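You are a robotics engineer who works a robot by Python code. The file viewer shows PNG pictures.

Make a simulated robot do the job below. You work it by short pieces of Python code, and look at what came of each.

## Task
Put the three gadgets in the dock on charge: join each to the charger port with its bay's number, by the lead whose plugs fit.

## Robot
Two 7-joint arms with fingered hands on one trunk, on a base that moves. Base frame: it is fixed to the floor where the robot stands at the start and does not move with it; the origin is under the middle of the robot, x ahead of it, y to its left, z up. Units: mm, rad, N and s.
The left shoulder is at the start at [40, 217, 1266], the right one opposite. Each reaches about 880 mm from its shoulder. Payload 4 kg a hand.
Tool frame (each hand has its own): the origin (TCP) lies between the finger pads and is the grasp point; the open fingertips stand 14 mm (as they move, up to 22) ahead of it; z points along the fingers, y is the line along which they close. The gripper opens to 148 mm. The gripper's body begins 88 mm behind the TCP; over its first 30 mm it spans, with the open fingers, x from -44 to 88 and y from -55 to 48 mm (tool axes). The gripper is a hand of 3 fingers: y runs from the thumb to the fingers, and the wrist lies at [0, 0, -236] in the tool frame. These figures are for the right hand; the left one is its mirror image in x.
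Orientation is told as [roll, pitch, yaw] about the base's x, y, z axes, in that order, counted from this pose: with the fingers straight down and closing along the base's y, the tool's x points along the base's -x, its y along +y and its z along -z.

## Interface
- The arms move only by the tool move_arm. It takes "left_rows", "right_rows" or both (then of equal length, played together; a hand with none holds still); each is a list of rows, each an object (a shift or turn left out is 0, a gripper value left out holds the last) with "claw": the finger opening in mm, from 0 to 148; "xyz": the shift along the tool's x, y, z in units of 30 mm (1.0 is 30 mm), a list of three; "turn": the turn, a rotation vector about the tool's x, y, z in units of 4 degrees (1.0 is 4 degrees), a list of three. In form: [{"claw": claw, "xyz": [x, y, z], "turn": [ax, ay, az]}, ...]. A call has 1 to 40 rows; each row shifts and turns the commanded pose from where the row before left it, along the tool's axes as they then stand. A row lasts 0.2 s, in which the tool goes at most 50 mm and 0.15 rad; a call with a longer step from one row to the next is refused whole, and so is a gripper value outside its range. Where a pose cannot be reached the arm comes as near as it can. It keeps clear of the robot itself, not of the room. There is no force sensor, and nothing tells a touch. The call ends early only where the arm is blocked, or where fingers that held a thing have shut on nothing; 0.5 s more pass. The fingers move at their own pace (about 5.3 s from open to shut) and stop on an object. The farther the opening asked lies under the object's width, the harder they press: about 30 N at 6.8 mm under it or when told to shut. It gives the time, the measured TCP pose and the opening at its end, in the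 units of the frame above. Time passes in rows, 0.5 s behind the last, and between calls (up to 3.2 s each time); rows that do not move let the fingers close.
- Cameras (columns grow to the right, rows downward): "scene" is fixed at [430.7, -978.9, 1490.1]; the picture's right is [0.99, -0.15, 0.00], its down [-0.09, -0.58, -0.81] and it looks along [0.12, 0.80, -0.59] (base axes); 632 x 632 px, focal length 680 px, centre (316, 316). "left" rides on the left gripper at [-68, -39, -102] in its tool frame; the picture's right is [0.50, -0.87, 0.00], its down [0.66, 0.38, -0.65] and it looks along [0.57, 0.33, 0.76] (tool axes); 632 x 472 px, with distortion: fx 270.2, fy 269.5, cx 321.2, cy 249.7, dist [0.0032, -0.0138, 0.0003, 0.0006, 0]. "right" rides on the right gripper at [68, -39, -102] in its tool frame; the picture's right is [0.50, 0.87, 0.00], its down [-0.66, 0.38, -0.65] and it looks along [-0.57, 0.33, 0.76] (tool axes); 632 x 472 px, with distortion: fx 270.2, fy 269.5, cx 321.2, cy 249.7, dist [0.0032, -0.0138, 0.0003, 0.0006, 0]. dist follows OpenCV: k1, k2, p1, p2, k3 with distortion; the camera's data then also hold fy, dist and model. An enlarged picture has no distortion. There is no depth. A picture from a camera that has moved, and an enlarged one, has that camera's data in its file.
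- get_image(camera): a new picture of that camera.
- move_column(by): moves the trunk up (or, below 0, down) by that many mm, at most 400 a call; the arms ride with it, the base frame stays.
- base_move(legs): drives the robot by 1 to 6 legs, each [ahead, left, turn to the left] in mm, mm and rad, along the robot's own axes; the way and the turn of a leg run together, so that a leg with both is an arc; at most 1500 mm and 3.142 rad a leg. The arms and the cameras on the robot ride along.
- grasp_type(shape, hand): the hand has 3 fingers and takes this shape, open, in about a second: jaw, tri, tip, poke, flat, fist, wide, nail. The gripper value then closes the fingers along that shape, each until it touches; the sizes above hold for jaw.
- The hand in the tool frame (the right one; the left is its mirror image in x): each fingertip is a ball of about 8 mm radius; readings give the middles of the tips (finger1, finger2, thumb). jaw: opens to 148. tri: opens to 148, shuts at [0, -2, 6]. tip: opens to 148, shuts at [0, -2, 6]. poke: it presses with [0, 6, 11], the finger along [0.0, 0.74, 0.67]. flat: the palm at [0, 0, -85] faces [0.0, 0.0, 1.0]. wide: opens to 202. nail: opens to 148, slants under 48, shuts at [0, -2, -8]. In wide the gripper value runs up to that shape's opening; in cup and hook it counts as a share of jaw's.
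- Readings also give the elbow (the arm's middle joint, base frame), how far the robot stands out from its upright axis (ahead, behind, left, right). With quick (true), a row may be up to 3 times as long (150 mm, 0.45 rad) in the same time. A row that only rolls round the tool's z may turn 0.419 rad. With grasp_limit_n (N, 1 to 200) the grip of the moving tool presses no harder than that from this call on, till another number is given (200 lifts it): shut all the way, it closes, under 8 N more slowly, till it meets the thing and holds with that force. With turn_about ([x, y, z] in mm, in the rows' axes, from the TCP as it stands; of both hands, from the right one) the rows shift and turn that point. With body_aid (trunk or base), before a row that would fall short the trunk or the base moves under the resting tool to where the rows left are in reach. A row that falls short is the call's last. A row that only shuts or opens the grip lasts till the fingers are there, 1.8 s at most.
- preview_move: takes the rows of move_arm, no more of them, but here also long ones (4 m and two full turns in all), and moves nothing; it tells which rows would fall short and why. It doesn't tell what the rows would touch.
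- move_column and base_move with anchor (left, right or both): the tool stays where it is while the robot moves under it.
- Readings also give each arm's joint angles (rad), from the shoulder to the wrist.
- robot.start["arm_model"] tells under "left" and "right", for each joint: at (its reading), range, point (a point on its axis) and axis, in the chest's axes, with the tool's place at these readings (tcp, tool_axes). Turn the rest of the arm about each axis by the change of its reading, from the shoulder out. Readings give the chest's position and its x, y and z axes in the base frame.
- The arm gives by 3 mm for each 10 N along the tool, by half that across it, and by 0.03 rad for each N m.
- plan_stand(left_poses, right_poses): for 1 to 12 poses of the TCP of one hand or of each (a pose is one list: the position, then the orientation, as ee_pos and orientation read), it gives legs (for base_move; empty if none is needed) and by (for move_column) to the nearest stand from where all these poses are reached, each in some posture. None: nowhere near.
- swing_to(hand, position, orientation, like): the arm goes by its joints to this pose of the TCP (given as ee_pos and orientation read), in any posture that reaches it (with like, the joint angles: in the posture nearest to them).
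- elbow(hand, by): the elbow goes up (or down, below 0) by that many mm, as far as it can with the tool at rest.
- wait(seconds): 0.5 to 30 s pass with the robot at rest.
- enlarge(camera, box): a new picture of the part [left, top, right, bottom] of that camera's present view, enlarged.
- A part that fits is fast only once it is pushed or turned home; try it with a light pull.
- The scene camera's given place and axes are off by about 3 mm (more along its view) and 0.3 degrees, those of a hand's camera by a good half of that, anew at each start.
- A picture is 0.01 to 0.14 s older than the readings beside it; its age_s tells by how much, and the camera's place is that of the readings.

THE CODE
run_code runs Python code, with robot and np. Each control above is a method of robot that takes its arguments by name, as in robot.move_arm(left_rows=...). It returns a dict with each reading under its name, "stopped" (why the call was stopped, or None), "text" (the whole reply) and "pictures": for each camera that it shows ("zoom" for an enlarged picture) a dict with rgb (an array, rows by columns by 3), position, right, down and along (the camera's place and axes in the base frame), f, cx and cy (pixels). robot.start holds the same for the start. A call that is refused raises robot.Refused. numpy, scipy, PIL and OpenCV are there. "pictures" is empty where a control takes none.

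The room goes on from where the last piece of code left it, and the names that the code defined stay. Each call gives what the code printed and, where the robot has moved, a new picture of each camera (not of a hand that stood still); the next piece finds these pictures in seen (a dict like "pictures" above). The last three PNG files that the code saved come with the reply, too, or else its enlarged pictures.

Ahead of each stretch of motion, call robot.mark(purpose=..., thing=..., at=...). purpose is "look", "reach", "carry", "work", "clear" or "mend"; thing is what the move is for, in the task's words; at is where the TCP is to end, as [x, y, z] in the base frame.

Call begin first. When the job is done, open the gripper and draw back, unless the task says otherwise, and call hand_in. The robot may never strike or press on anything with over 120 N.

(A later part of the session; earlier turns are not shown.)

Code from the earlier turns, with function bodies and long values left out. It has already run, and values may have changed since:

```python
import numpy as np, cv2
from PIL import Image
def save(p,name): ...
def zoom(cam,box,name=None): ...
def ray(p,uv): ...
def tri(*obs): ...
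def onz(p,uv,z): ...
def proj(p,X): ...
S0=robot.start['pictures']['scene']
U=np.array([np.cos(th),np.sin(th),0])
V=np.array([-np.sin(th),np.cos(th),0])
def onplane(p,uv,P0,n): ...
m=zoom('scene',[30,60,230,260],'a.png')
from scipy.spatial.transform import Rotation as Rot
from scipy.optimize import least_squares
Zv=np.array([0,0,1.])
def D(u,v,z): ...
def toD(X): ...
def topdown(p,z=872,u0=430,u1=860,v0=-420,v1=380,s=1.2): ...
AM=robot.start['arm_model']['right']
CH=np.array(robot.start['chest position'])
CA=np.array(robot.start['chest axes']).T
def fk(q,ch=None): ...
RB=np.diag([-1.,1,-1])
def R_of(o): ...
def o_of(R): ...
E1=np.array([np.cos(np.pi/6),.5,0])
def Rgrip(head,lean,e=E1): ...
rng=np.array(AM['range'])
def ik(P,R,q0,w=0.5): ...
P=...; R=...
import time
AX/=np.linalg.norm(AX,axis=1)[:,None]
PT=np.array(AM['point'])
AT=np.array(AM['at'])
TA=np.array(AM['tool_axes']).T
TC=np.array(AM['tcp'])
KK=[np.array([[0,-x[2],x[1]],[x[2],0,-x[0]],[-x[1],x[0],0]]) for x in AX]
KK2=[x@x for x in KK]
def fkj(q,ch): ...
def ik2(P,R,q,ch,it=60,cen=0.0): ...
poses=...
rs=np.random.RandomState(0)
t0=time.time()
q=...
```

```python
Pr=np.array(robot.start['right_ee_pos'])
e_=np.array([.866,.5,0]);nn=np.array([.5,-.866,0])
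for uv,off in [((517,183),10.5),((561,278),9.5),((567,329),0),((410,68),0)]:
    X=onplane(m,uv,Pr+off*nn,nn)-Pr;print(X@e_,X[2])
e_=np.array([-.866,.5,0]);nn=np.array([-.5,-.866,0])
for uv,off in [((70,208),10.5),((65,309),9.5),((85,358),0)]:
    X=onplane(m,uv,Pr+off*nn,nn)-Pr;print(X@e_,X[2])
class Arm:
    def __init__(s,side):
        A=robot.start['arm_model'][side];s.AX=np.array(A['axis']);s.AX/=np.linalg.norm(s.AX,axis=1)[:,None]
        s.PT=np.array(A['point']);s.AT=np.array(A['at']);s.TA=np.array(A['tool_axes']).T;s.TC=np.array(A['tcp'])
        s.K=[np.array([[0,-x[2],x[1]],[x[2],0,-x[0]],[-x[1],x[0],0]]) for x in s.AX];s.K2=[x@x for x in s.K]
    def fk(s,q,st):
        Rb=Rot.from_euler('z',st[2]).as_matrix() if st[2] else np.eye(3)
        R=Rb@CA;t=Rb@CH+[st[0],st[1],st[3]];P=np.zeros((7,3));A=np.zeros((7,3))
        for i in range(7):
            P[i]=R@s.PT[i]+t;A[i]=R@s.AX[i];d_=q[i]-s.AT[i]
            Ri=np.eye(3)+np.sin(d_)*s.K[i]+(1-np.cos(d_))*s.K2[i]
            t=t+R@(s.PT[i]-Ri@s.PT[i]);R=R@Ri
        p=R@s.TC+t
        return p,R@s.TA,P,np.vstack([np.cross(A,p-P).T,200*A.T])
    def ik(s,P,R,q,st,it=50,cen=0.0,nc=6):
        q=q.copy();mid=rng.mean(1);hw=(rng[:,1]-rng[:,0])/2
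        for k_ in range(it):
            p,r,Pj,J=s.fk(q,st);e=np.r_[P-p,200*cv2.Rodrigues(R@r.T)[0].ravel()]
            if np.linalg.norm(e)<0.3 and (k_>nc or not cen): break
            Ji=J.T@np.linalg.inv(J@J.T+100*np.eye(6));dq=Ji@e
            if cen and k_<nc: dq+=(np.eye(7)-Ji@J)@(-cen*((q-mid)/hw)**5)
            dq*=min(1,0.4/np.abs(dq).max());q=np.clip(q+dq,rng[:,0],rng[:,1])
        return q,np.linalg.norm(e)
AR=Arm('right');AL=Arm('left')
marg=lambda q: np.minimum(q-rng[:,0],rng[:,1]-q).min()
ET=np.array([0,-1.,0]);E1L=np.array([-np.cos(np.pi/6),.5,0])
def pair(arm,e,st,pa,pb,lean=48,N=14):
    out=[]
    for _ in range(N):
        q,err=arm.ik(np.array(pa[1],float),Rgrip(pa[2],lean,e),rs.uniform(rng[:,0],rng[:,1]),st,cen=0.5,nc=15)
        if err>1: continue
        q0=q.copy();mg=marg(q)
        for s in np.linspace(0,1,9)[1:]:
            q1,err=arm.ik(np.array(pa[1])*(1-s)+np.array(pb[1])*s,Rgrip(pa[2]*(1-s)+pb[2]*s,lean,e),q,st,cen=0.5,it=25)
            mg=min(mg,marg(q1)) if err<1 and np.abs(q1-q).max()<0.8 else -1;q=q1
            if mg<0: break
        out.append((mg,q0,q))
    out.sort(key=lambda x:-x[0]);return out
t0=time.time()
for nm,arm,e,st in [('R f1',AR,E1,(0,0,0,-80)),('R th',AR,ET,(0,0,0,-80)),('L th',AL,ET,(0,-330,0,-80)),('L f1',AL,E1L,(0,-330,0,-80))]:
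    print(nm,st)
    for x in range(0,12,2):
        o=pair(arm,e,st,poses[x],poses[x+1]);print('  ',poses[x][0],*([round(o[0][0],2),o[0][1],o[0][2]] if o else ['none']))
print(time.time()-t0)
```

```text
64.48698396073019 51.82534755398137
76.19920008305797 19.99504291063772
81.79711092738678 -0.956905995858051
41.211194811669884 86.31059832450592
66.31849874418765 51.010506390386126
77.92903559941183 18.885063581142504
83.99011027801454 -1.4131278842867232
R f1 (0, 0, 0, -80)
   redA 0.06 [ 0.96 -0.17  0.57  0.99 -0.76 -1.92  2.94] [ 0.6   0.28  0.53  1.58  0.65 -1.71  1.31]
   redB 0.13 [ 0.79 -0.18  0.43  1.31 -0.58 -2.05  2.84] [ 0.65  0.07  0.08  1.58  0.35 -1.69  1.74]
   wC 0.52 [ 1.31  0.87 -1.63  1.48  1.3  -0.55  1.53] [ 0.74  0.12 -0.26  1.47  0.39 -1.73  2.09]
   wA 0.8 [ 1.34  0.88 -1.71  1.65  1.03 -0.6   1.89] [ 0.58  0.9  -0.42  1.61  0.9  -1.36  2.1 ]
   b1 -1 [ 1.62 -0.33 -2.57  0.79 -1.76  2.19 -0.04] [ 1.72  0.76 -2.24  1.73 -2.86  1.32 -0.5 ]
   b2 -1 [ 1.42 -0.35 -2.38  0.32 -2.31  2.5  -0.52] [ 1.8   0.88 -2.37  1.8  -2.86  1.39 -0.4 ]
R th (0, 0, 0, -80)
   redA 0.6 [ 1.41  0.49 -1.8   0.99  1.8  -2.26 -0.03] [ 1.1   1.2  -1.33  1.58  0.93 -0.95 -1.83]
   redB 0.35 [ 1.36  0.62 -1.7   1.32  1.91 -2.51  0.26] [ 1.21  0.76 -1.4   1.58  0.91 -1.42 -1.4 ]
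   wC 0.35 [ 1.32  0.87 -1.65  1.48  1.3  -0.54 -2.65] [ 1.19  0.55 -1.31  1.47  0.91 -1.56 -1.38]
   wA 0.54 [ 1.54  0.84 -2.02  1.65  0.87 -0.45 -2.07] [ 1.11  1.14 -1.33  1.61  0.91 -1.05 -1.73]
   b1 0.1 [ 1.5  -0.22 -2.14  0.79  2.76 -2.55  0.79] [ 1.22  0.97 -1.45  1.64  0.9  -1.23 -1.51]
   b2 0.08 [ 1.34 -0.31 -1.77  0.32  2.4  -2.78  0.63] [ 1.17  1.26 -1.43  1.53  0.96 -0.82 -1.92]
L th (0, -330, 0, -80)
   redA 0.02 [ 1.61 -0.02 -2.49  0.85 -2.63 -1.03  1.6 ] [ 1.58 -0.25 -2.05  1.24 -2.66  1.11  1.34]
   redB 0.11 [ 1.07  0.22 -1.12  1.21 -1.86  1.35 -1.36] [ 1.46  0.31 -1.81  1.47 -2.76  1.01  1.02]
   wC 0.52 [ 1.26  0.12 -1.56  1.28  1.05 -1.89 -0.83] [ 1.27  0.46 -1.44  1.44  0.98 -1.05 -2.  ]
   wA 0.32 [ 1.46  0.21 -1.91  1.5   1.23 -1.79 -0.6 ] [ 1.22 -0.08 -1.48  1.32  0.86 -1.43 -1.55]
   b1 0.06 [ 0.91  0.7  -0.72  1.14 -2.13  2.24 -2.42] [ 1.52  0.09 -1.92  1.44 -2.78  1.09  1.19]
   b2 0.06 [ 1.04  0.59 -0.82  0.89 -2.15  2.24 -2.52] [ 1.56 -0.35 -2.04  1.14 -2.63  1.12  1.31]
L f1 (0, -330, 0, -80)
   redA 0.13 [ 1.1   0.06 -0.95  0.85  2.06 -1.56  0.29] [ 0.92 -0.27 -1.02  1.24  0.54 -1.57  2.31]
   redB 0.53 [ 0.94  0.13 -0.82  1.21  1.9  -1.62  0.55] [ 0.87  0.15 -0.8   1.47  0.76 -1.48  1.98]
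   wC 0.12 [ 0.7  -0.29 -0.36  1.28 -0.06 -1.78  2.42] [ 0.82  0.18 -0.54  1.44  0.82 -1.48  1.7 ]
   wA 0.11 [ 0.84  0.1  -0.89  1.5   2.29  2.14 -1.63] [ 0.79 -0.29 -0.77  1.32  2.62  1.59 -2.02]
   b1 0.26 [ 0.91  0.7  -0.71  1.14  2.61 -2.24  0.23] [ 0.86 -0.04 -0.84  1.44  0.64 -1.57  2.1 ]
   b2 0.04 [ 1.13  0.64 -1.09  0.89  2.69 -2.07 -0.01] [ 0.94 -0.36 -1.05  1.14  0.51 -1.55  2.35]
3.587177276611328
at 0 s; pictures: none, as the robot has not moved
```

```python
def chain(st,lean=50,verbose=False):
    q=np.array([1.41,0.49,-1.8,0.99,1.8,-2.26,-0.03]);mg=9;prev=poses[0];out=[]
    for ps in poses:
        for s in (0.34,0.67,1):
            q,err=AR.ik(np.array(prev[1])*(1-s)+np.array(ps[1])*s,Rgrip(prev[2]*(1-s)+ps[2]*s,lean,ET),q,st,cen=0.5,it=40,nc=10)
        m_=marg(q) if err<1 else -err/100;out.append(m_);prev=ps
        if verbose: print(ps[0],q,round(m_,2),AR.fk(q,st)[2][3],AR.fk(q,st)[2][5])
    return np.array(out)
res=[]
for x in (0,70,140):
  for y in (0,80,160,240):
    for hd in (0,-0.25,0.25):
      for dz in (0,-80):
        o=chain((x,y,hd,dz));res.append((o.min(),(x,y,hd,dz),o))
res.sort(key=lambda r:-r[0])
for r in res[:16]: print(r[1],r[2])
print([ (r[1],r[2]) for r in res if r[1][:3]==(0,0,0)])
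print(onz(S0,(216,216),450),onz(S0,(220,273),450),onz(S0,(232,345),0))
```

```text
(0, 160, 0.25, 0) [0.8  0.58 0.87 1.06 0.77 1.02 0.7  0.89 0.46 1.09 0.54 0.76]
(140, 240, 0.25, 0) [1.1  0.92 0.94 0.78 0.4  0.64 0.85 0.9  0.4  0.88 0.43 0.52]
(0, 80, 0.25, 0) [0.79 1.08 0.61 0.91 0.58 0.93 0.85 1.08 0.39 0.96 0.46 1.06]
(70, 80, 0.25, 0) [0.7  0.93 0.55 0.65 0.85 0.65 0.68 0.85 0.39 0.71 0.42 0.91]
(140, 80, 0.25, 0) [0.63 0.76 0.49 0.42 0.63 0.4  0.48 0.67 0.38 0.51 0.39 0.8 ]
(140, 160, 0.25, 0) [0.83 0.84 0.75 0.57 0.84 0.49 0.66 0.83 0.37 0.73 0.39 0.57]
(140, 80, 0, 0) [0.62 0.83 0.5  0.56 0.75 0.57 0.6  0.75 0.37 0.62 0.38 0.92]
(70, 80, 0, 0) [0.7  1.04 0.52 0.82 0.53 0.84 0.78 0.96 0.36 0.85 0.41 0.95]
(140, 240, 0, 0) [0.97 0.68 0.91 0.89 0.89 0.78 0.74 0.67 0.35 1.01 0.39 0.65]
(140, 160, 0, 0) [0.75 1.09 0.57 0.7  0.55 0.64 0.7  1.02 0.35 0.82 0.37 0.8 ]
(70, 160, 0, 0) [0.86 0.76 0.65 0.95 0.51 0.92 0.49 0.9  0.4  1.01 0.45 0.34]
(140, 160, -0.25, 0) [0.78 0.71 0.5  0.88 0.41 0.85 0.43 0.82 0.36 0.94 0.4  0.31]
(140, 0, 0.25, 0) [0.55 0.52 0.47 0.33 0.48 0.38 0.36 0.45 0.29 0.35 0.3  0.6 ]
(70, 240, 0.25, -80) [0.93 0.89 0.86 0.87 0.58 0.37 0.91 0.86 0.28 0.88 0.32 0.65]
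(0, 0, 0.25, 0) [0.67 0.9  0.57 0.83 0.85 0.91 0.81 0.86 0.28 0.8  0.36 0.97]
(140, 160, 0.25, -80) [0.61 0.66 0.58 0.44 0.69 0.36 0.51 0.66 0.28 0.59 0.28 0.66]
[((0, 0, 0, -80), array([ 0.58,  0.92,  0.56,  0.92,  0.5 ,  0.96,  0.73,  0.88,  0.06,  0.86, -0.03,  0.97])), ((0, 0, 0, 0), array([ 0.68,  1.06,  0.45,  1.05,  0.53,  0.9 ,  0.79,  1.02, -0.88,  0.99, -0.35,  1.11]))]
[ 401.56 1015.66  450.  ] [402.3  669.88 450.  ] [415.11 907.     0.  ]
at 0 s; pictures: none, as the robot has not moved
```

```python
def chain2(st,e,q0,lean=50,verbose=False):
    q=q0.copy();P,R,_,_=AR.fk(q,st);out=[]
    for ps in poses:
        R1=Rgrip(ps[2],lean,e);P1=np.array(ps[1],float);rv=Rot.from_matrix(R1@R.T).as_rotvec()
        for s in (0.25,0.5,.75,1):
            q,err=AR.ik(P+(P1-P)*s,Rot.from_rotvec(rv*s).as_matrix()@R,q,st,cen=0.5,it=25,nc=8)
        P,R=P1,R1;out.append(marg(q) if err<1 else -err/100)
        if verbose: print(ps[0],q,round(out[-1],2),AR.fk(q,st)[2][3])
        if out[-1]<-0.3: break
    return np.array(out)
res=[];t0=time.time()
for en,e in (('th',ET),('f1',E1)):
 for x in (0,100):
  for y in (0,150,300):
    for hd in (0,0.4,0.8):
      for dz in (-100,-200,-300):
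        o=chain2((x,y,hd,dz),e,AR.AT);res.append((o.min()-(12-len(o)),(en,x,y,hd,dz),o))
res.sort(key=lambda r:-r[0])
for r in res[:6]: print(r[1],r[2])
print(time.time()-t0)
st=(10,120,0.25,0);chain(st,verbose=True)
qh,err=AR.ik(np.array([592,-395,950.]),Rgrip(-100,50,ET),np.array([1.41,0.7,-1.8,0.99,1.8,-2.26,-0.03]),st,cen=0.3);print(qh,err)
for s in np.linspace(0,1,9):
    p,r,Pj,_=AR.fk(AR.AT*(1-s)+qh*s,st);print(p,r[:,2],Pj[3])
```

```text
('f1', 0, 150, 0.8, -200) [0.46 0.38 0.11 0.26 0.4  0.18 0.32 0.49 0.31 0.26 0.35 0.2 ]
('th', 0, 150, 0.8, -300) [0.32 0.15 0.18 0.16 0.25 0.29 0.18 0.15 0.24 0.11 0.22 0.19]
('th', 0, 150, 0.8, -200) [0.48 0.39 0.1  0.27 0.27 0.22 0.21 0.21 0.31 0.24 0.35 0.31]
('th', 100, 150, 0.4, -300) [0.28 0.29 0.25 0.42 0.5  0.37 0.44 0.31 0.06 0.32 0.06 0.33]
('f1', 0, 0, 0.4, -200) [0.19 0.34 0.22 0.16 0.61 0.26 0.46 0.28 0.22 0.05 0.16 0.48]
('th', 0, 0, 0.4, -200) [0.21 0.34 0.25 0.15 0.61 0.25 0.46 0.28 0.25 0.05 0.19 0.48]
5.006917953491211
redA [ 1.03  0.96 -1.44  1.02  1.38 -2.   -0.27] 0.86 [ 369.07 -301.52 1149.7 ] [ 617.31 -252.17 1031.36]
c2 [ 0.62  1.5  -1.33  1.23  0.42 -0.2  -1.54] 1.07 [ 229.56 -420.13 1226.59] [ 444.8  -472.53 1056.34]
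redB [ 0.82  1.07 -1.2   1.32  1.39 -2.18 -0.11] 0.68 [ 327.81 -338.53 1140.04] [ 568.08 -246.19 1031.36]
ph [ 0.79  1.25 -1.23  1.58  0.59 -0.95 -1.39] 0.94 [ 290.61 -379.33 1174.17] [ 516.46 -264.53 1056.37]
wC [ 1.2   1.28 -1.92  1.33  0.04  0.15 -1.73] 0.64 [ 304.14 -379.63 1210.25] [ 516.1  -345.94 1031.35]
gr [ 0.91  1.1  -1.3   1.59  0.66 -1.17 -1.32] 0.92 [ 331.32 -343.23 1157.07] [ 543.15 -187.   1063.37]
wA [ 1.12  1.32 -1.81  1.54  0.29 -0.05 -1.92] 0.75 [ 289.07 -388.98 1209.25] [ 489.07 -308.92 1031.33]
c1 [ 0.6   1.48 -1.25  1.33  0.46 -0.35 -1.52] 1.08 [ 233.24 -418.22 1222.4 ] [ 457.2  -436.61 1056.36]
b1 [ 1.41  0.42 -2.12  1.34  2.41 -2.28  0.86] 0.44 [ 460.72 -115.05 1196.02] [ 564.55   85.41 1031.4 ]
pink [ 0.88  1.4  -1.47  1.49  0.49 -0.65 -1.38] 1.02 [ 260.42 -404.98 1212.37] [ 486.18 -352.47 1056.37]
b2 [ 1.37  0.41 -2.06  1.15  2.36 -2.33  0.72] 0.5 [ 458.59 -113.53 1185.42] [ 605.55   67.42 1031.4 ]
c3 [ 0.75  1.5  -1.53  1.1   0.18 -0.04 -1.34] 1.04 [ 230.28 -419.99 1227.63] [ 431.88 -509.42 1056.11]
[ 1.33  1.   -1.76  1.22  1.68 -2.18 -0.07] 0.00044154918147529823
[ 439.66 -169.22 1224.92] [ 0.  0. -1.] [ 242.34 -367.6  1444.78]
[ 487.97 -134.55 1227.59] [ 0.15  0.5  -0.85] [ 216.85 -399.64 1402.84]
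[ 569.45 -137.03 1264.88] [ 0.45  0.76 -0.47] [ 205.55 -419.97 1352.85]
[ 662.52 -208.47 1280.57] [ 0.78  0.62 -0.11] [ 209.88 -427.56 1301.18]
[ 731.29 -313.04 1220.73] [ 0.98  0.21 -0.06] [ 229.17 -422.46 1254.42]
[ 747.46 -388.08 1097.02] [ 0.93 -0.19 -0.32] [ 260.73 -405.8  1218.48]
[ 708.16 -410.18  976.78] [ 0.63 -0.44 -0.64] [ 300.31 -379.53 1197.79]
[ 641.98 -403.05  922.12] [ 0.21 -0.61 -0.77] [ 342.77 -346.18 1194.89]
[ 592. -395.  950.] [-0.13 -0.75 -0.64] [ 382.76 -308.46 1210.31]
at 0 s; pictures: none, as the robot has not moved
```

```python
chain2((0,150,0.8,-200),E1,AR.AT,verbose=True)
def best_margin(arm,P,R,q,st):
    # walk along the null space, return the best margin
    best=(-9,q)
    q,err=arm.ik(P,R,q,st,it=40)
    if err>1: return -err/100,q
    best=(min(marg(q),abs(q[5])*0.8),q)
    for sg in (1,-1):
        qq=q.copy();nprev=None
        for _ in range(8):
            J=arm.fk(qq,st)[3];nv=np.linalg.svd(J)[2][-1]
            nv=nv*sg if nprev is None else nv*np.sign(nv@nprev);nprev=nv
            qq,err=arm.ik(P,R,qq+0.12*nv,st,it=6)
            m_=min(marg(qq),abs(qq[5])*0.8)
            if err>1 or m_<best[0]-0.1: break
            if m_>best[0]: best=(m_,qq.copy())
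    return best
def chain3(st,e,q0,lean=50,verbose=False):
    q=q0.copy();P,R,_,_=AR.fk(q,st);out=[]
    for ps in poses:
        R1=Rgrip(ps[2],lean,e);P1=np.array(ps[1],float);rv=Rot.from_matrix(R1@R.T).as_rotvec()
        for s in (0.25,0.5,.75):
            q,err=AR.ik(P+(P1-P)*s,Rot.from_rotvec(rv*s).as_matrix()@R,q,st,cen=0.3,it=10,nc=4)
        m_,q=best_margin(AR,P1,R1,q,st);P,R=P1,R1;out.append(m_)
        if verbose: print(ps[0],q,round(m_,2),AR.fk(q,st)[2][3])
        if m_<0: break
    return np.array(out)
res=[];t0=time.time()
while time.time()-t0<25:
    st=(rs.uniform(-60,140),rs.uniform(-80,250),rs.uniform(0.1,1.0),rs.uniform(-380,-130))
    o=chain3(st,E1,AR.AT);res.append((o.min(),np.array(st),o))
res.sort(key=lambda r:-r[0]);print(len(res))
for r in res[:10]: print(r[1],r[2])
chain3(res[0][1],E1,AR.AT,verbose=True)
```

```text
redA [-0.03  2.1  -1.23  1.48 -1.88  1.18 -0.13] 0.46 [ 429.17 -189.61 1228.37]
c2 [ 0.61  2.18 -2.15  1.2  -1.78 -0.58 -0.6 ] 0.38 [ 323.2  -276.26 1213.55]
redB [-1.04  2.36 -1.35  1.7   0.16  0.2  -1.03] 0.11 [ 528.36  -14.72 1182.7 ]
ph [-0.01  2.3  -1.5   1.83 -0.54 -0.51 -1.63] 0.26 [ 394.87 -170.88 1289.86]
wC [ 0.12  2.16 -1.7   1.56 -1.57 -1.02 -1.03] 0.4 [ 395.39 -211.48 1244.44]
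gr [-0.24  2.39 -1.25  1.94 -0.25 -0.55 -1.72] 0.18 [ 425.37 -109.97 1304.76]
wA [ 0.2   2.24 -1.69  1.77 -1.55 -0.88 -1.24] 0.32 [ 371.75 -213.96 1266.46]
c1 [-0.01  2.07 -2.08  1.36 -1.08 -0.97 -0.66] 0.49 [ 413.09 -213.15 1218.07]
b1 [-0.52  2.25 -0.19  2.07  2.52 -1.83 -1.47] 0.31 [ 485.36  -70.99 1249.07]
pink [ 0.6   2.3  -1.76  1.64 -0.7  -0.16 -2.04] 0.26 [ 301.18 -267.26 1247.61]
b2 [-0.53  2.22 -0.2   1.91  2.52 -1.89 -1.58] 0.35 [ 488.63  -80.18 1237.94]
c3 [ 1.5   2.37 -1.67  1.01 -1.33  0.74 -2.69] 0.2 [ 214.89 -335.55 1080.89]
502
[  26.78  135.73    0.66 -303.43] [0.44 0.26 0.36 0.42 0.29 0.46 0.38 0.36 0.32 0.29 0.31 0.29]
[ -59.18  107.63    0.75 -284.25] [0.53 0.35 0.47 0.49 0.26 0.51 0.46 0.41 0.33 0.37 0.33 0.37]
[ 111.26  154.51    0.48 -289.22] [0.43 0.28 0.36 0.39 0.35 0.31 0.38 0.35 0.26 0.3  0.29 0.31]
[  91.01  180.81    0.59 -174.98] [0.52 0.35 0.45 0.24 0.4  0.33 0.35 0.48 0.23 0.23 0.37 0.25]
[  14.54  142.23    0.5  -286.98] [0.48 0.48 0.45 0.53 0.34 0.38 0.55 0.53 0.23 0.53 0.22 0.5 ]
[  12.87  101.8     0.7  -289.8 ] [0.45 0.2  0.38 0.4  0.4  0.41 0.35 0.3  0.32 0.26 0.31 0.22]
[  27.88  119.43    0.61 -344.83] [0.41 0.34 0.36 0.49 0.38 0.49 0.49 0.43 0.2  0.42 0.2  0.36]
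[ 112.95  115.89    0.45 -299.43] [0.41 0.25 0.38 0.31 0.49 0.26 0.32 0.3  0.2  0.39 0.2  0.27]
[  -5.59   96.02    0.77 -322.99] [0.42 0.2  0.33 0.4  0.36 0.44 0.36 0.31 0.29 0.26 0.28 0.21]
[ -58.51   76.47    0.85 -275.07] [0.51 0.2  0.41 0.39 0.34 0.44 0.33 0.27 0.39 0.24 0.37 0.41]
redA [ 0.31  2.13 -0.86  1.6  -2.39  1.91 -0.55] 0.44 [ 360.2  -285.97 1135.69]
c2 [ 1.51  2.3  -1.27  1.39 -1.95  1.12 -2.31] 0.26 [ 192.05 -375.78  987.4 ]
redB [ 0.49  2.2  -0.99  1.81 -2.45  1.93 -0.5 ] 0.36 [ 318.45 -302.07 1144.95]
ph [ 1.28  2.14 -1.17  1.92 -2.4   1.27 -1.49] 0.42 [ 257.54 -365.02 1025.97]
wC [ 1.52  2.16 -1.34  1.71 -1.55  1.07 -2.71] 0.29 [ 242.9  -372.45  979.75]
gr [ 0.78  2.11 -0.87  1.99 -2.4   1.2  -1.13] 0.46 [ 306.29 -331.38 1097.07]
wA [ 1.77  2.19 -1.39  1.9  -1.82  1.26 -2.56] 0.38 [ 235.83 -372.33  932.17]
c1 [ 1.95  2.2  -1.22  1.52 -2.48  1.59 -2.43] 0.36 [ 234.97 -368.43  901.54]
b1 [-0.5   2.25  0.29  2.05 -2.03  2.49  0.17] 0.32 [ 471.03 -146.15 1157.01]
pink [ 1.3   2.28 -1.25  1.76 -2.15  1.05 -1.72] 0.29 [ 208.52 -369.91 1031.06]
b2 [-0.51  2.26  0.22  1.91 -2.12  2.5  -0.  ] 0.31 [ 472.54 -144.62 1155.87]
c3 [ 1.56  2.28 -1.24  1.23 -1.93  1.18 -2.51] 0.29 [ 200.38 -376.22  975.39]
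at 0 s; pictures: none, as the robot has not moved
```

```python
for nm,e,q0 in (('th',ET,[1.3,0.7,-1.7,1.1,1.7,-2.2,-0.1]),('f1+',E1,[0.91,0.22,-0.53,0.9,2.04,2.26,-1.09]),('f1-',E1,[1.3,0.7,-1.7,1.1,1.7,-2.2,-2.2]),('f1up',E1,[1.7,0.6,-2.4,1.1,-2.3,1.8,-0.3])):
    res=[];t0=time.time()
    while time.time()-t0<10:
        st=(rs.uniform(-60,160),rs.uniform(-80,250),rs.uniform(-0.3,0.7),rs.uniform(-250,50))
        qq,err=AR.ik(np.array(poses[0][1],float),Rgrip(-100,50,e),np.array(q0),st)
        if err>1: continue
        o=chain3(st,e,qq);res.append((o.min(),np.array(st),o,qq))
    res.sort(key=lambda r:-r[0]);print(nm,len(res))
    for r in res[:6]: print(r[1],r[2])
    if res[0][0]>0.2: chain3(res[0][1],e,res[0][3],verbose=True)
```

```text
th 139
[ 74.55 215.84   0.63  -9.91] [0.92 0.73 0.85 0.7  0.86 0.68 0.81 0.8  0.44 0.66 0.46 0.42]
[ 86.69 -24.03   0.61  40.32] [0.8  0.65 0.63 0.42 0.59 0.44 0.46 0.57 0.42 0.46 0.43 0.74]
[132.93  23.55   0.4   32.03] [0.73 0.66 0.58 0.38 0.45 0.39 0.44 0.58 0.43 0.44 0.43 0.74]
[81.24 16.63  0.41 24.55] [0.74 0.67 0.59 0.51 0.34 0.53 0.47 0.66 0.39 0.54 0.4  0.6 ]
[-14.6  187.76   0.59 -88.17] [1.03 0.38 0.57 0.42 0.69 0.52 0.4  0.45 0.33 0.47 0.33 0.52]
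[149.7   89.56   0.61  15.78] [0.67 0.81 0.52 0.37 0.63 0.28 0.48 0.76 0.45 0.53 0.54 0.74]
redA [ 0.56  1.64 -1.62  1.33  1.45 -1.31 -0.29] 0.92 [ 449.25 -231.37 1253.49]
c2 [-0.39  1.52 -1.84  0.85 -0.83 -1.11  1.45] 0.73 [ 426.04 -244.14 1216.08]
redB [ 0.37  1.72 -1.57  1.53  1.34 -1.23 -0.13] 0.85 [ 441.02 -236.37 1280.01]
ph [-0.43  1.87 -1.19  1.68 -0.39 -0.9   0.42] 0.7 [ 478.55 -199.22 1325.36]
wC [-0.03  1.71 -1.59  1.32 -1.43 -1.08  0.79] 0.86 [ 448.21 -231.53 1276.85]
gr [-0.29  1.87 -1.04  1.84 -0.05 -0.89 -0.02] 0.68 [ 474.24 -200.86 1333.79]
wA [-0.08  1.76 -1.55  1.54 -1.29 -1.08  0.57] 0.81 [ 450.52 -227.99 1295.86]
c1 [-0.35  1.63 -1.71  1.07 -0.84 -1.04  1.23] 0.8 [ 442.68 -235.96 1250.26]
b1 [ 0.99  1.28 -1.69  2.02  2.26 -2.42  1.22] 0.44 [ 522.84 -147.04 1181.25]
pink [ 0.01  1.78 -1.71  1.43 -0.74 -0.83  0.7 ] 0.66 [ 442.72 -232.31 1304.81]
b2 [ 1.02  1.29 -1.69  1.87  2.22 -2.41  1.04] 0.46 [ 522.74 -149.22 1187.22]
c3 [-0.48  1.32 -2.09  0.45 -0.67 -1.16  1.78] 0.42 [ 383.21 -255.69 1162.44]
f1+ 376
[ 21.23 198.65   0.11  44.72] [-0.01]
[  28.22  -48.6     0.33 -242.08] [ 0.43  0.16  0.4  -0.01]
[138.94 -10.44  -0.27 -59.97] [ 0.25 -0.01]
[134.7  -14.99   0.27  29.3 ] [ 0.48 -0.02]
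[ -1.3  -46.82   0.22 -40.65] [ 0.48 -0.02]
[ -15.39   47.71    0.44 -171.84] [ 0.71 -0.02]
f1- 195
[65.52 95.36  0.7  18.78] [0.96 0.84 0.77 0.6  0.79 0.52 0.69 0.85 0.57 0.75 0.57 0.64]
[67.89 71.33  0.69 31.09] [0.94 0.87 0.75 0.57 0.75 0.51 0.66 0.85 0.56 0.7  0.56 0.81]
[ 49.33 163.69   0.58  38.97] [0.71 0.67 0.86 0.65 0.62 0.42 0.65 0.65 0.61 0.59 0.64 0.73]
[140.67 112.67   0.6   47.87] [0.83 0.83 0.67 0.52 0.8  0.42 0.64 0.87 0.54 0.69 0.63 0.8 ]
[149.6  130.8    0.69  -9.61] [0.69 0.66 0.54 0.42 0.71 0.28 0.55 0.73 0.29 0.63 0.39 0.63]
[ 32.12  57.72   0.58 -66.43] [0.71 0.47 0.68 0.49 0.59 0.46 0.52 0.58 0.29 0.47 0.3  0.26]
redA [-0.05  1.59 -0.98  1.55  1.51 -1.55 -2.02] 0.96 [ 482.65 -313.3  1268.49]
c2 [-0.28  1.67 -1.73  1.42 -0.57 -1.14 -1.16] 0.84 [ 468.72 -325.91 1293.08]
redB [-0.35  1.67 -0.85  1.74  1.42 -1.44 -1.86] 0.77 [ 488.2  -308.66 1291.83]
ph [-0.51  1.82 -0.94  1.92  0.02 -1.13 -1.96] 0.6 [ 503.37 -288.72 1334.5 ]
wC [-0.31  1.72 -1.25  1.65 -1.08 -0.99 -1.75] 0.79 [ 483.   -312.79 1306.87]
gr [-0.62  1.79 -0.59  1.99  0.31 -1.22 -2.23] 0.52 [ 511.06 -281.9  1324.29]
wA [-0.39  1.73 -1.17  1.82 -0.92 -1.06 -1.93] 0.69 [ 487.6  -308.16 1310.84]
c1 [-0.26  1.72 -1.64  1.54 -0.51 -1.1  -1.33] 0.85 [ 473.67 -320.82 1310.14]
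b1 [ 1.22  1.   -1.99  1.87  2.3  -2.17 -0.87] 0.57 [ 578.71 -137.69 1199.18]
pink [-0.11  1.78 -1.51  1.77 -0.29 -1.03 -1.75] 0.75 [ 474.35 -317.24 1333.35]
b2 [ 1.2   1.05 -1.93  1.75  2.29 -2.23 -0.99] 0.57 [ 574.71 -152.63 1200.98]
c3 [-0.21  1.6  -1.92  1.27 -0.6  -1.19 -0.99] 0.64 [ 460.   -332.54 1270.72]
f1up 214
[  -9.78  124.26   -0.   -194.19] [0.33 0.69 0.26 0.38 0.38 0.36 0.64 0.64 0.32 0.48 0.3  0.65]
[  57.37  161.6    -0.09 -191.15] [0.3  0.7  0.23 0.32 0.34 0.3  0.61 0.67 0.38 0.48 0.35 0.62]
[  91.05  167.22   -0.22 -166.15] [0.31 0.64 0.23 0.28 0.31 0.25 0.58 0.63 0.42 0.44 0.38 0.54]
[  27.84   43.68   -0.   -243.41] [0.27 0.49 0.26 0.31 0.8  0.35 0.67 0.44 0.3  0.34 0.23 0.58]
[ 147.18   58.7    -0.2  -239.88] [0.28 0.48 0.26 0.23 0.55 0.25 0.39 0.39 0.28 0.26 0.29 0.58]
[  21.67   19.87    0.07 -214.44] [0.26 0.38 0.24 0.22 0.73 0.27 0.61 0.31 0.3  0.23 0.24 0.46]
redA [ 1.74  0.58 -2.23  0.87 -2.52  1.96 -0.7 ] 0.33 [ 349.04 -270.43 1107.69]
c2 [ 1.45  1.27 -1.45  1.22 -2.16  0.86 -1.88] 0.69 [ 168.67 -430.67 1059.88]
redB [ 1.85  0.71 -2.31  1.24 -2.57  2.01 -0.55] 0.26 [ 317.1  -311.97 1135.38]
ph [ 1.89  0.91 -2.16  1.5  -2.48  0.94 -1.03] 0.38 [ 267.48 -364.67 1134.24]
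wC [ 1.43  1.04 -1.49  1.31 -1.58  0.78 -2.63] 0.38 [ 240.84 -390.67 1047.1 ]
gr [ 1.87  0.74 -2.14  1.47 -2.51  1.05 -0.95] 0.36 [ 310.02 -318.37 1143.89]
wA [ 1.32  1.08 -1.34  1.53 -1.86  0.83 -2.36] 0.64 [ 224.89 -399.53 1031.64]
c1 [ 1.69  1.23 -1.8   1.31 -2.2   0.81 -1.65] 0.64 [ 179.41 -426.22 1084.06]
b1 [ 1.82  0.09 -2.22  1.22 -2.31  2.54 -0.22] 0.32 [ 390.59 -101.88 1144.51]
pink [ 1.86  1.1  -2.08  1.45 -2.37  0.84 -1.27] 0.48 [ 217.77 -403.98 1114.36]
b2 [ 1.77  0.05 -2.27  0.98 -2.37  2.54 -0.42] 0.3 [ 393.61  -87.12 1127.98]
c3 [ 1.46  1.28 -1.47  1.11 -2.    0.81 -2.05] 0.65 [ 163.58 -432.76 1061.97]
at 0 s; pictures: none, as the robot has not moved
```

```python
q0=np.array([-0.05,1.59,-0.98,1.55,1.51,-1.55,-2.02])
for st in [(66,90,.7,0),(40,90,.7,0),(20,80,.7,0),(0,0,.7,0),(0,60,.7,0),(20,110,.6,0),(0,60,.8,0),(0,0,.85,0),(40,130,.7,0)]:
    qq,err=AR.ik(np.array(poses[0][1],float),Rgrip(-100,50,E1),q0,st);print(st,chain3(st,E1,qq))
st=(30,90,.7,0)
qq,err=AR.ik(np.array(poses[0][1],float),Rgrip(-100,50,E1),q0,st);chain3(st,E1,qq,verbose=True)
qh,err=AR.ik(np.array([600,-345,1000.]),Rgrip(-100,50,E1),q0,st);print(qh,err)
for s in np.linspace(0,1,9):
    p,r,Pj,_=AR.fk(AR.AT*(1-s)+qh*s,st);print(p,toD(p),r[:,2],Pj[3])
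```

```text
(66, 90, 0.7, 0) [ 0.9   0.82  0.72  0.54  0.79  0.47  0.63  0.79  0.51  0.69  0.52 -0.02]
(40, 90, 0.7, 0) [ 0.93  0.84  0.8   0.62  0.75  0.55  0.7   0.79  0.5   0.73  0.52 -0.11]
(20, 80, 0.7, 0) [0.9  0.78 0.86 0.66 0.69 0.56 0.73 0.76 0.48 0.67 0.51 0.33]
(0, 0, 0.7, 0) [0.9  0.75 0.82 0.53 0.56 0.09 0.61 0.73 0.37 0.62 0.39 0.65]
(0, 60, 0.7, 0) [0.9  0.73 0.9  0.69 0.62 0.44 0.65 0.72 0.46 0.65 0.48 0.43]
(20, 110, 0.6, 0) [0.81 0.61 0.94 0.63 0.57 0.37 0.59 0.64 0.49 0.55 0.52 0.32]
(0, 60, 0.8, 0) [ 0.88  0.81  0.88  0.68  0.76  0.63  0.75  0.81  0.47  0.72  0.5  -0.25]
(0, 0, 0.85, 0) [0.97 0.81 0.78 0.57 0.77 0.56 0.62 0.77 0.41 0.65 0.44 0.35]
(40, 130, 0.7, 0) [0.8  0.82 0.88 0.71 0.79 0.62 0.8  0.81 0.53 0.7  0.56 0.69]
redA [-0.23  1.58 -0.68  1.47  1.57 -1.65 -2.11] 0.9 [ 450.21 -315.47 1246.25]
c2 [-0.33  1.72 -1.62  1.4  -0.63 -1.03 -1.18] 0.82 [ 441.1  -323.4  1292.62]
redB [-0.31  1.68 -0.79  1.67  1.51 -1.5  -1.96] 0.84 [ 455.44 -311.1  1278.79]
ph [-0.47  1.86 -0.91  1.86  0.05 -1.   -2.05] 0.65 [ 470.69 -287.33 1331.13]
wC [-0.34  1.76 -1.15  1.6  -1.15 -0.9  -1.7 ] 0.72 [ 454.12 -310.42 1301.61]
gr [-0.51  1.8  -0.59  1.93  0.38 -1.11 -2.39] 0.59 [ 473.52 -287.95 1314.51]
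wA [-0.31  1.78 -1.16  1.79 -0.97 -0.93 -1.92] 0.73 [ 454.16 -309.37 1308.64]
c1 [-0.28  1.77 -1.55  1.52 -0.56 -0.98 -1.36] 0.78 [ 444.45 -318.39 1309.26]
b1 [ 1.3   1.   -2.01  1.79  2.37 -2.22 -0.94] 0.5 [ 548.36 -138.88 1197.4 ]
pink [ 0.07  1.82 -1.55  1.73 -0.28 -0.87 -1.92] 0.69 [ 430.26 -326.94 1328.98]
b2 [ 1.3   1.03 -1.99  1.66  2.34 -2.26 -1.07] 0.52 [ 546.33 -147.85 1199.56]
c3 [ 1.    1.85 -2.57  1.26 -1.03 -0.7  -1.34] -0.1 [ 364.04 -375.27 1291.94]
[ 0.06  1.73 -0.65  1.76  1.93 -2.15 -1.83] 0.16016886200373415
[ 542.69   16.46 1224.92] [ 507.76  192.24 1224.92] [ 0.  0. -1.] [ 451.3  -248.   1444.78]
[ 534.18   90.4  1218.68] [ 475.64  259.39 1218.68] [-0.15  0.41 -0.9 ] [ 451.97 -259.61 1429.71]
[ 566.91  153.65 1251.47] [ 486.    329.85 1251.47] [-0.11  0.78 -0.62] [ 452.44 -270.36 1413.84]
[ 658.33  164.47 1284.7 ] [ 568.91  369.84 1284.7 ] [ 0.2   0.93 -0.32] [ 452.69 -280.16 1397.27]
[ 772.17   99.4  1268.88] [ 697.74  345.38 1268.88] [ 0.62  0.75 -0.22] [ 452.72 -288.92 1380.12]
[ 839.76  -26.43 1190.58] [ 802.61  248.41 1190.58] [ 0.87  0.32 -0.38] [ 452.54 -296.59 1362.5 ]
[ 815.64 -167.33 1087.38] [ 825.68  107.33 1087.38] [ 0.75 -0.18 -0.64] [ 452.17 -303.1  1344.55]
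[ 715.38 -278.75 1015.28] [ 767.16  -30.66 1015.28] [ 0.33 -0.56 -0.76] [ 451.62 -308.41 1326.4 ]
[ 599.93 -345.09 1000.01] [ 679.59 -130.97 1000.01] [-0.13 -0.75 -0.64] [ 450.94 -312.52 1308.2 ]
at 0 s; pictures: none, as the robot has not moved
```

```python
sh=zoom('scene',[460,0,632,200],'a.png')
sh2=zoom('right',[150,300,330,472],'b.png')
stF=np.array([40,120,.7,0]);q=AR.AT.copy();P,R,_,_=AR.fk(q,(0,0,0,0))
for s in np.linspace(0.1,1,10):
    q,err=AR.ik(P,R,q,stF*s,cen=0.2)
print(q,err)
qh,err=AR.ik(np.array([600,-345,1000.]),Rgrip(-100,50,E1),q0,stF);print(qh,err)
for s in np.linspace(0,1,9):
    p,r,Pj,_=AR.fk(q*(1-s)+qh*s,stF);print(p,toD(p),r[:,2],Pj[3])
```

```text
[ 1.43  2.57 -0.97  1.87 -2.47  2.77  0.39] 41.67777051007568
[ 0.05  1.82 -0.77  1.76  1.85 -1.91 -1.96] 0.04022219334960026
[ 377.38 -370.34 1220.  ] [ 477.4 -227.3 1220. ] [-0.    0.01 -1.  ] [ 131.68 -371.79 1324.4 ]
[ 466.36 -323.6  1233.72] [ 546.3  -154.14 1233.72] [ 0.14  0.06 -0.99] [ 175.19 -369.29 1367.21]
[ 561.39 -221.37 1251.11] [ 602.88  -26.54 1251.11] [ 0.31  0.34 -0.89] [ 223.1  -360.29 1398.77]
[ 647.5  -117.22 1289.63] [ 650.38   99.97 1289.63] [ 0.46  0.63 -0.63] [ 272.82 -346.74 1417.7 ]
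[ 740.35  -75.69 1322.07] [ 724.65  169.47 1322.07] [ 0.67  0.66 -0.33] [ 321.57 -330.74 1423.49]
[ 825.23 -117.9  1289.35] [ 818.66  157.19 1289.35] [ 0.9   0.36 -0.25] [ 366.6  -314.39 1416.58]
[ 840.09 -210.55 1177.53] [ 862.87   74.43 1177.53] [ 0.87 -0.12 -0.47] [ 405.35 -299.66 1398.29]
[ 747.91 -297.65 1054.63] [ 804.07  -37.94 1054.63] [ 0.46 -0.54 -0.71] [ 435.65 -288.24 1370.71]
[ 599.98 -345.02 1000.01] [ 679.61 -130.89 1000.01] [-0.13 -0.75 -0.64] [ 455.84 -281.41 1336.62]
at 0 s; pictures: a.png, b.png
```

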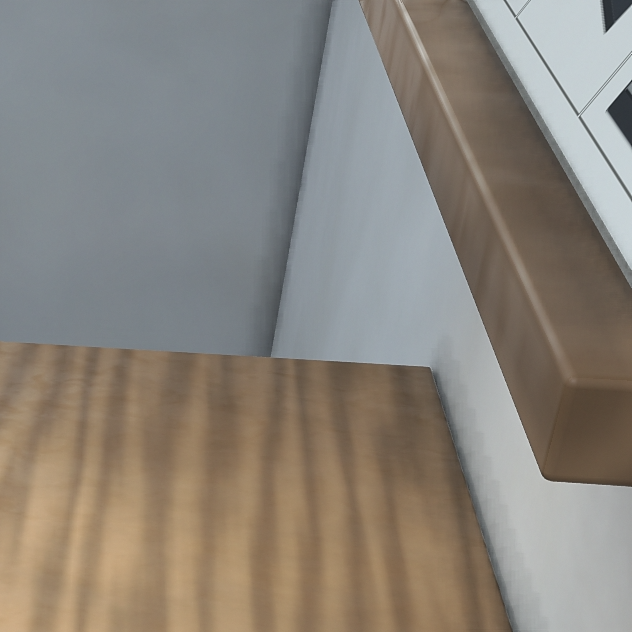

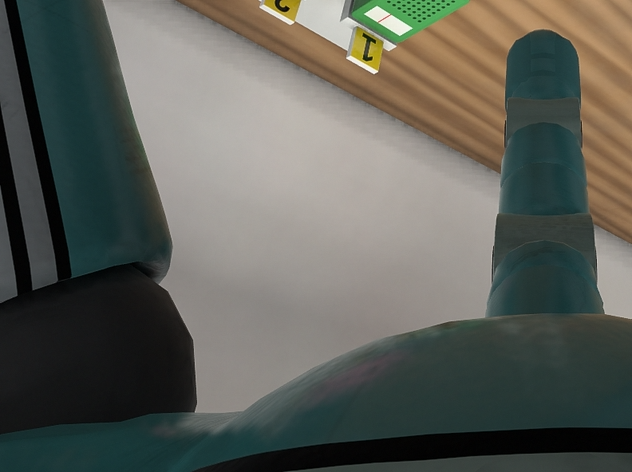

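```python
robot.mark(purpose='reach',thing='red lead, wide plug',at=[587,-432,882])
r=robot.base_move(legs=[[80,101,0.7]]);print(r['text'])
```

```text
clock: 3.1
left_ee_pos: [407.8, 383.0, 1181.8]
left_orientation: [0.001, 0.001, 0.685]
left_opening: 147.7
left_shape: jaw
left_fingertips: [[-71.6, 40.9, 6.2], [71.5, 41.5, 5.3], [-0.2, -81.8, 6.0]]
left_joint angles: [1.878, 0.161, -1.492, 1.587, -1.972, 2.084, -0.82]
left_elbow: [186.9, 554.0, 1377.5]
right_ee_pos: [558.0, 35.4, 1219.7]
right_orientation: [0.005, 0.001, 0.683]
right_opening: 147.9
right_shape: jaw
right_fingertips: [[71.4, 40.4, 5.8], [-70.9, 41.0, 5.5], [-0.4, -82.5, 5.9]]
right_joint angles: [-0.202, 2.066, 0.492, 2.028, -1.641, 1.908, 1.59]
right_elbow: [455.2, -227.6, 1442.5]
trunk travel left (down, up): [-436.0, 70.0]
robot x, y, heading: [41.7, 116.6, 0.684]
stands out: [547.0, 276.0, 300.0, 615.0]
chest position: [46.2, 119.1, 1265.7]
chest axes: [[0.775, 0.6319, -0.0036], [-0.6319, 0.775, 0.0022], [0.0042, 0.0006, 1.0]]
at 3 s; pictures: scene, right, left
```

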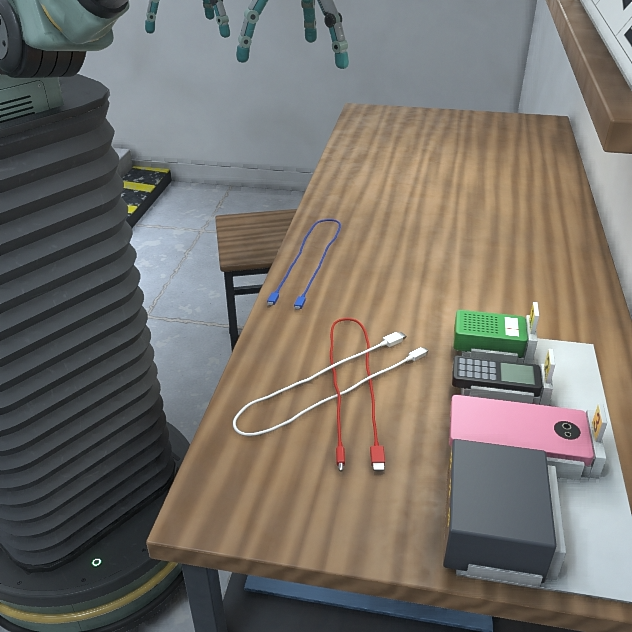

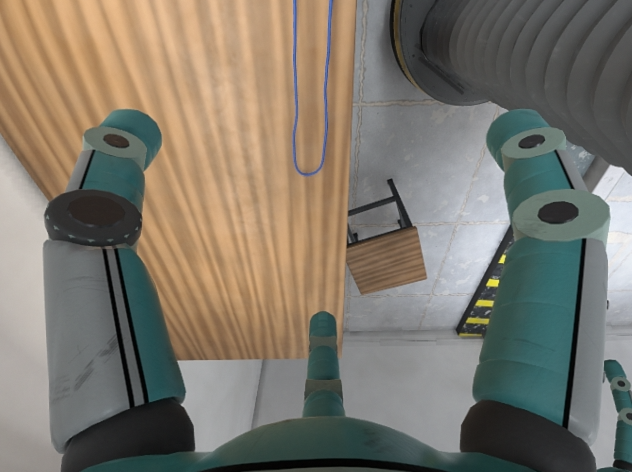

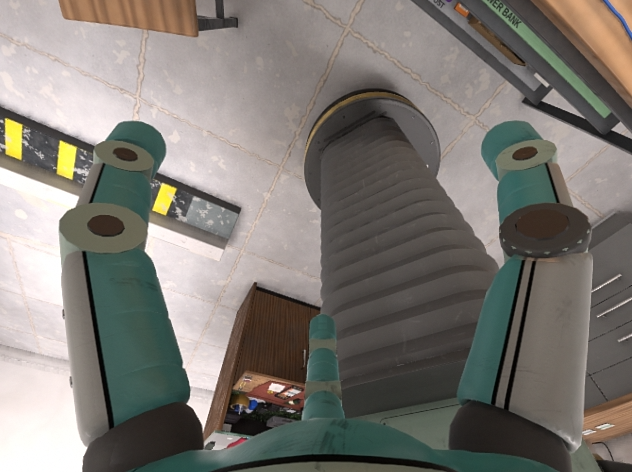

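```python
R1pic=seen['right']
stF=np.array([41.7,116.6,.684,0])
Ph=np.array([596,-375,1020.]);Rh=Rgrip(-100,50,E1)
qh,err=AR.ik(Ph,Rh,np.array([-0.1,1.8,-0.8,1.7,1.7,-1.8,-1.9]),stF);print(qh,err)
r=robot.swing_to(hand='right',position=Ph.tolist(),orientation=o_of(Rh).tolist(),like=qh.tolist());print(r['text'])
last=r
```

```text
[-0.03  1.92 -0.79  1.76  1.83 -1.74 -2.07] 0.15674958067917905
clock: 9.8
left_ee_pos: [407.3, 384.2, 1181.8]
left_orientation: [0.001, 0.001, 0.685]
left_opening: 147.7
left_shape: jaw
left_fingertips: [[-71.6, 40.9, 6.2], [71.5, 41.5, 5.3], [-0.2, -81.8, 6.0]]
left_joint angles: [1.878, 0.164, -1.492, 1.588, -1.972, 2.082, -0.822]
left_elbow: [182.7, 555.2, 1378.4]
right_ee_pos: [594.8, -374.1, 1019.9]
right_orientation: [0.537, 0.722, 2.131]
right_opening: 147.9
right_shape: jaw
right_fingertips: [[71.4, 40.4, 5.8], [-70.9, 41.0, 5.5], [-0.4, -82.5, 5.9]]
right_joint angles: [-0.035, 1.941, -0.801, 1.775, 1.831, -1.723, -2.07]
right_elbow: [450.3, -283.3, 1377.3]
trunk travel left (down, up): [-436.0, 70.0]
robot x, y, heading: [41.7, 116.6, 0.684]
stands out: [547.0, 276.0, 301.0, 785.0]
chest position: [46.3, 118.7, 1265.7]
chest axes: [[0.775, 0.632, -0.0035], [-0.6319, 0.775, 0.0024], [0.0042, 0.0003, 1.0]]
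at 10 s; pictures: scene, right
```

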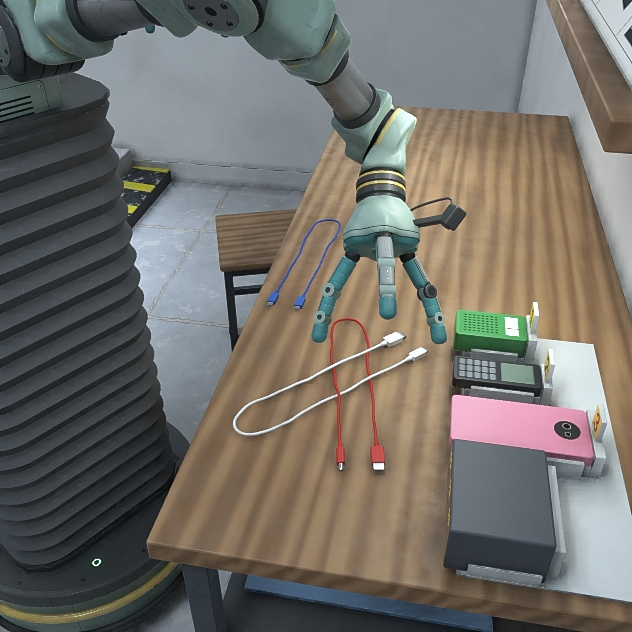

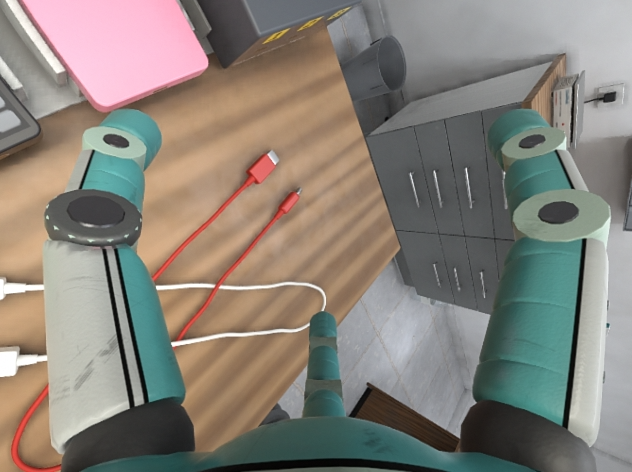

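```python
H1=zoom('right',[225,135,330,220]);H1full=seen['right'];H1read=last
H1ch=zoom('right',[210,0,370,80])
H1t=[zoom('right',bx) for bx in ([70,95,175,174],[475,95,580,174],[270,295,375,374])]
S1=zoom('scene',[300,220,460,380])
CP,CR=Ph.copy(),Rh.copy()
def meas(r=None):
    r=r or last;return np.array(r['right_ee_pos']),R_of(r['right_orientation'])
def rows_for(path,claw=None,P=None,R=None):
    P=CP if P is None else P;R=CR if R is None else R;rows=[]
    for n,(P1,R1) in enumerate(path):
        row={'xyz':(R.T@(P1-P)/30).tolist(),'turn':(np.degrees(Rot.from_matrix(R.T@R1).as_rotvec())/4).tolist()}
        if claw is not None: row['claw']=float(claw[n] if hasattr(claw,'__len__') else claw)
        rows.append(row);P,R=P1,R1
    return rows
def line(P1,R1,n,P0=None,R0=None,ease=True):
    P0=CP if P0 is None else P0;R0=CR if R0 is None else R0;rv=Rot.from_matrix(R1@R0.T).as_rotvec();out=[]
    for s in np.arange(1,n+1)/n:
        if ease: s=s*s*(3-2*s)
        out.append((P0+(np.array(P1)-P0)*s,Rot.from_rotvec(rv*s).as_matrix()@R0))
    return out
LOG=[]
def report():
    P,R=meas();print('t',last['clock'],'stopped',last['stopped'],'| meas-cmd (U,V,z)',toD(P-CP),'rot deg',toD(np.degrees(Rot.from_matrix(R@CR.T).as_rotvec())),'| open',last['right_opening'],'tips',last['right_fingertips'],'q',last['right_joint angles'],'trunk',last['trunk travel left (down, up)'])
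def go(path,claw=None,**kw):
    global CP,CR,last
    last=robot.move_arm(right_rows=rows_for(path,claw),**kw);CP,CR=path[-1][0].copy(),path[-1][1].copy()
    LOG.append((CP.copy(),CR.copy(),last));report()
    if last['stopped']: print(last['text'])
    return last
def pinch_t(w): return -0.5*((w/2+8)/0.866)*E1+6*Zv
def fwd(h): return np.array([np.cos(np.radians(h)),np.sin(np.radians(h)),0])
Rg=Rgrip(-100,50,E1);Pp=np.array([586.0,-432.2,903])-8*fwd(-100)
go(line(Pp-Rg@pinch_t(16.2),Rg,22),claw=28)
print(last['text'])
H2=zoom('right',[230,0,400,127],'a.png');S2=zoom('scene',[325,385,430,490],'b.png');save(H1,'c.png');H2read=last
```

```text
t 16.7 stopped None | meas-cmd (U,V,z) [-1.02  0.05  0.62] rot deg [0.13 0.14 0.18] | open 28.9 tips [[18.9, 11.3, 5.9], [-19.0, 11.1, 6.9], [0.0, -22.1, 6.0]] q [-0.077, 1.719, -0.916, 1.56, 1.599, -1.529, -2.138] trunk [-436.0, 70.0]
clock: 16.7
left_ee_pos: [407.3, 384.2, 1181.8]
left_orientation: [0.001, 0.001, 0.685]
left_opening: 147.7
left_shape: jaw
left_fingertips: [[-71.6, 40.9, 6.2], [71.5, 41.5, 5.3], [-0.2, -81.8, 6.0]]
left_joint angles: [1.878, 0.164, -1.492, 1.588, -1.972, 2.082, -0.822]
left_elbow: [182.7, 555.2, 1378.4]
right_ee_pos: [586.2, -425.3, 914.6]
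right_orientation: [0.537, 0.722, 2.131]
right_opening: 28.9
right_shape: jaw
right_fingertips: [[18.9, 11.3, 5.9], [-19.0, 11.1, 6.9], [0.0, -22.1, 6.0]]
right_joint angles: [-0.077, 1.719, -0.916, 1.56, 1.599, -1.529, -2.138]
right_elbow: [453.1, -292.9, 1290.8]
right joints allow a turn about the tool's z of: [5.061, -0.873]
trunk travel left (down, up): [-436.0, 70.0]
robot x, y, heading: [41.7, 116.6, 0.684]
stands out: [547.0, 276.0, 301.0, 803.0]
chest position: [46.2, 118.9, 1265.6]
chest axes: [[0.775, 0.632, -0.0034], [-0.6319, 0.775, 0.0026], [0.0043, 0.0001, 1.0]]
at 17 s; pictures: scene, right, a.png, b.png, c.png
```

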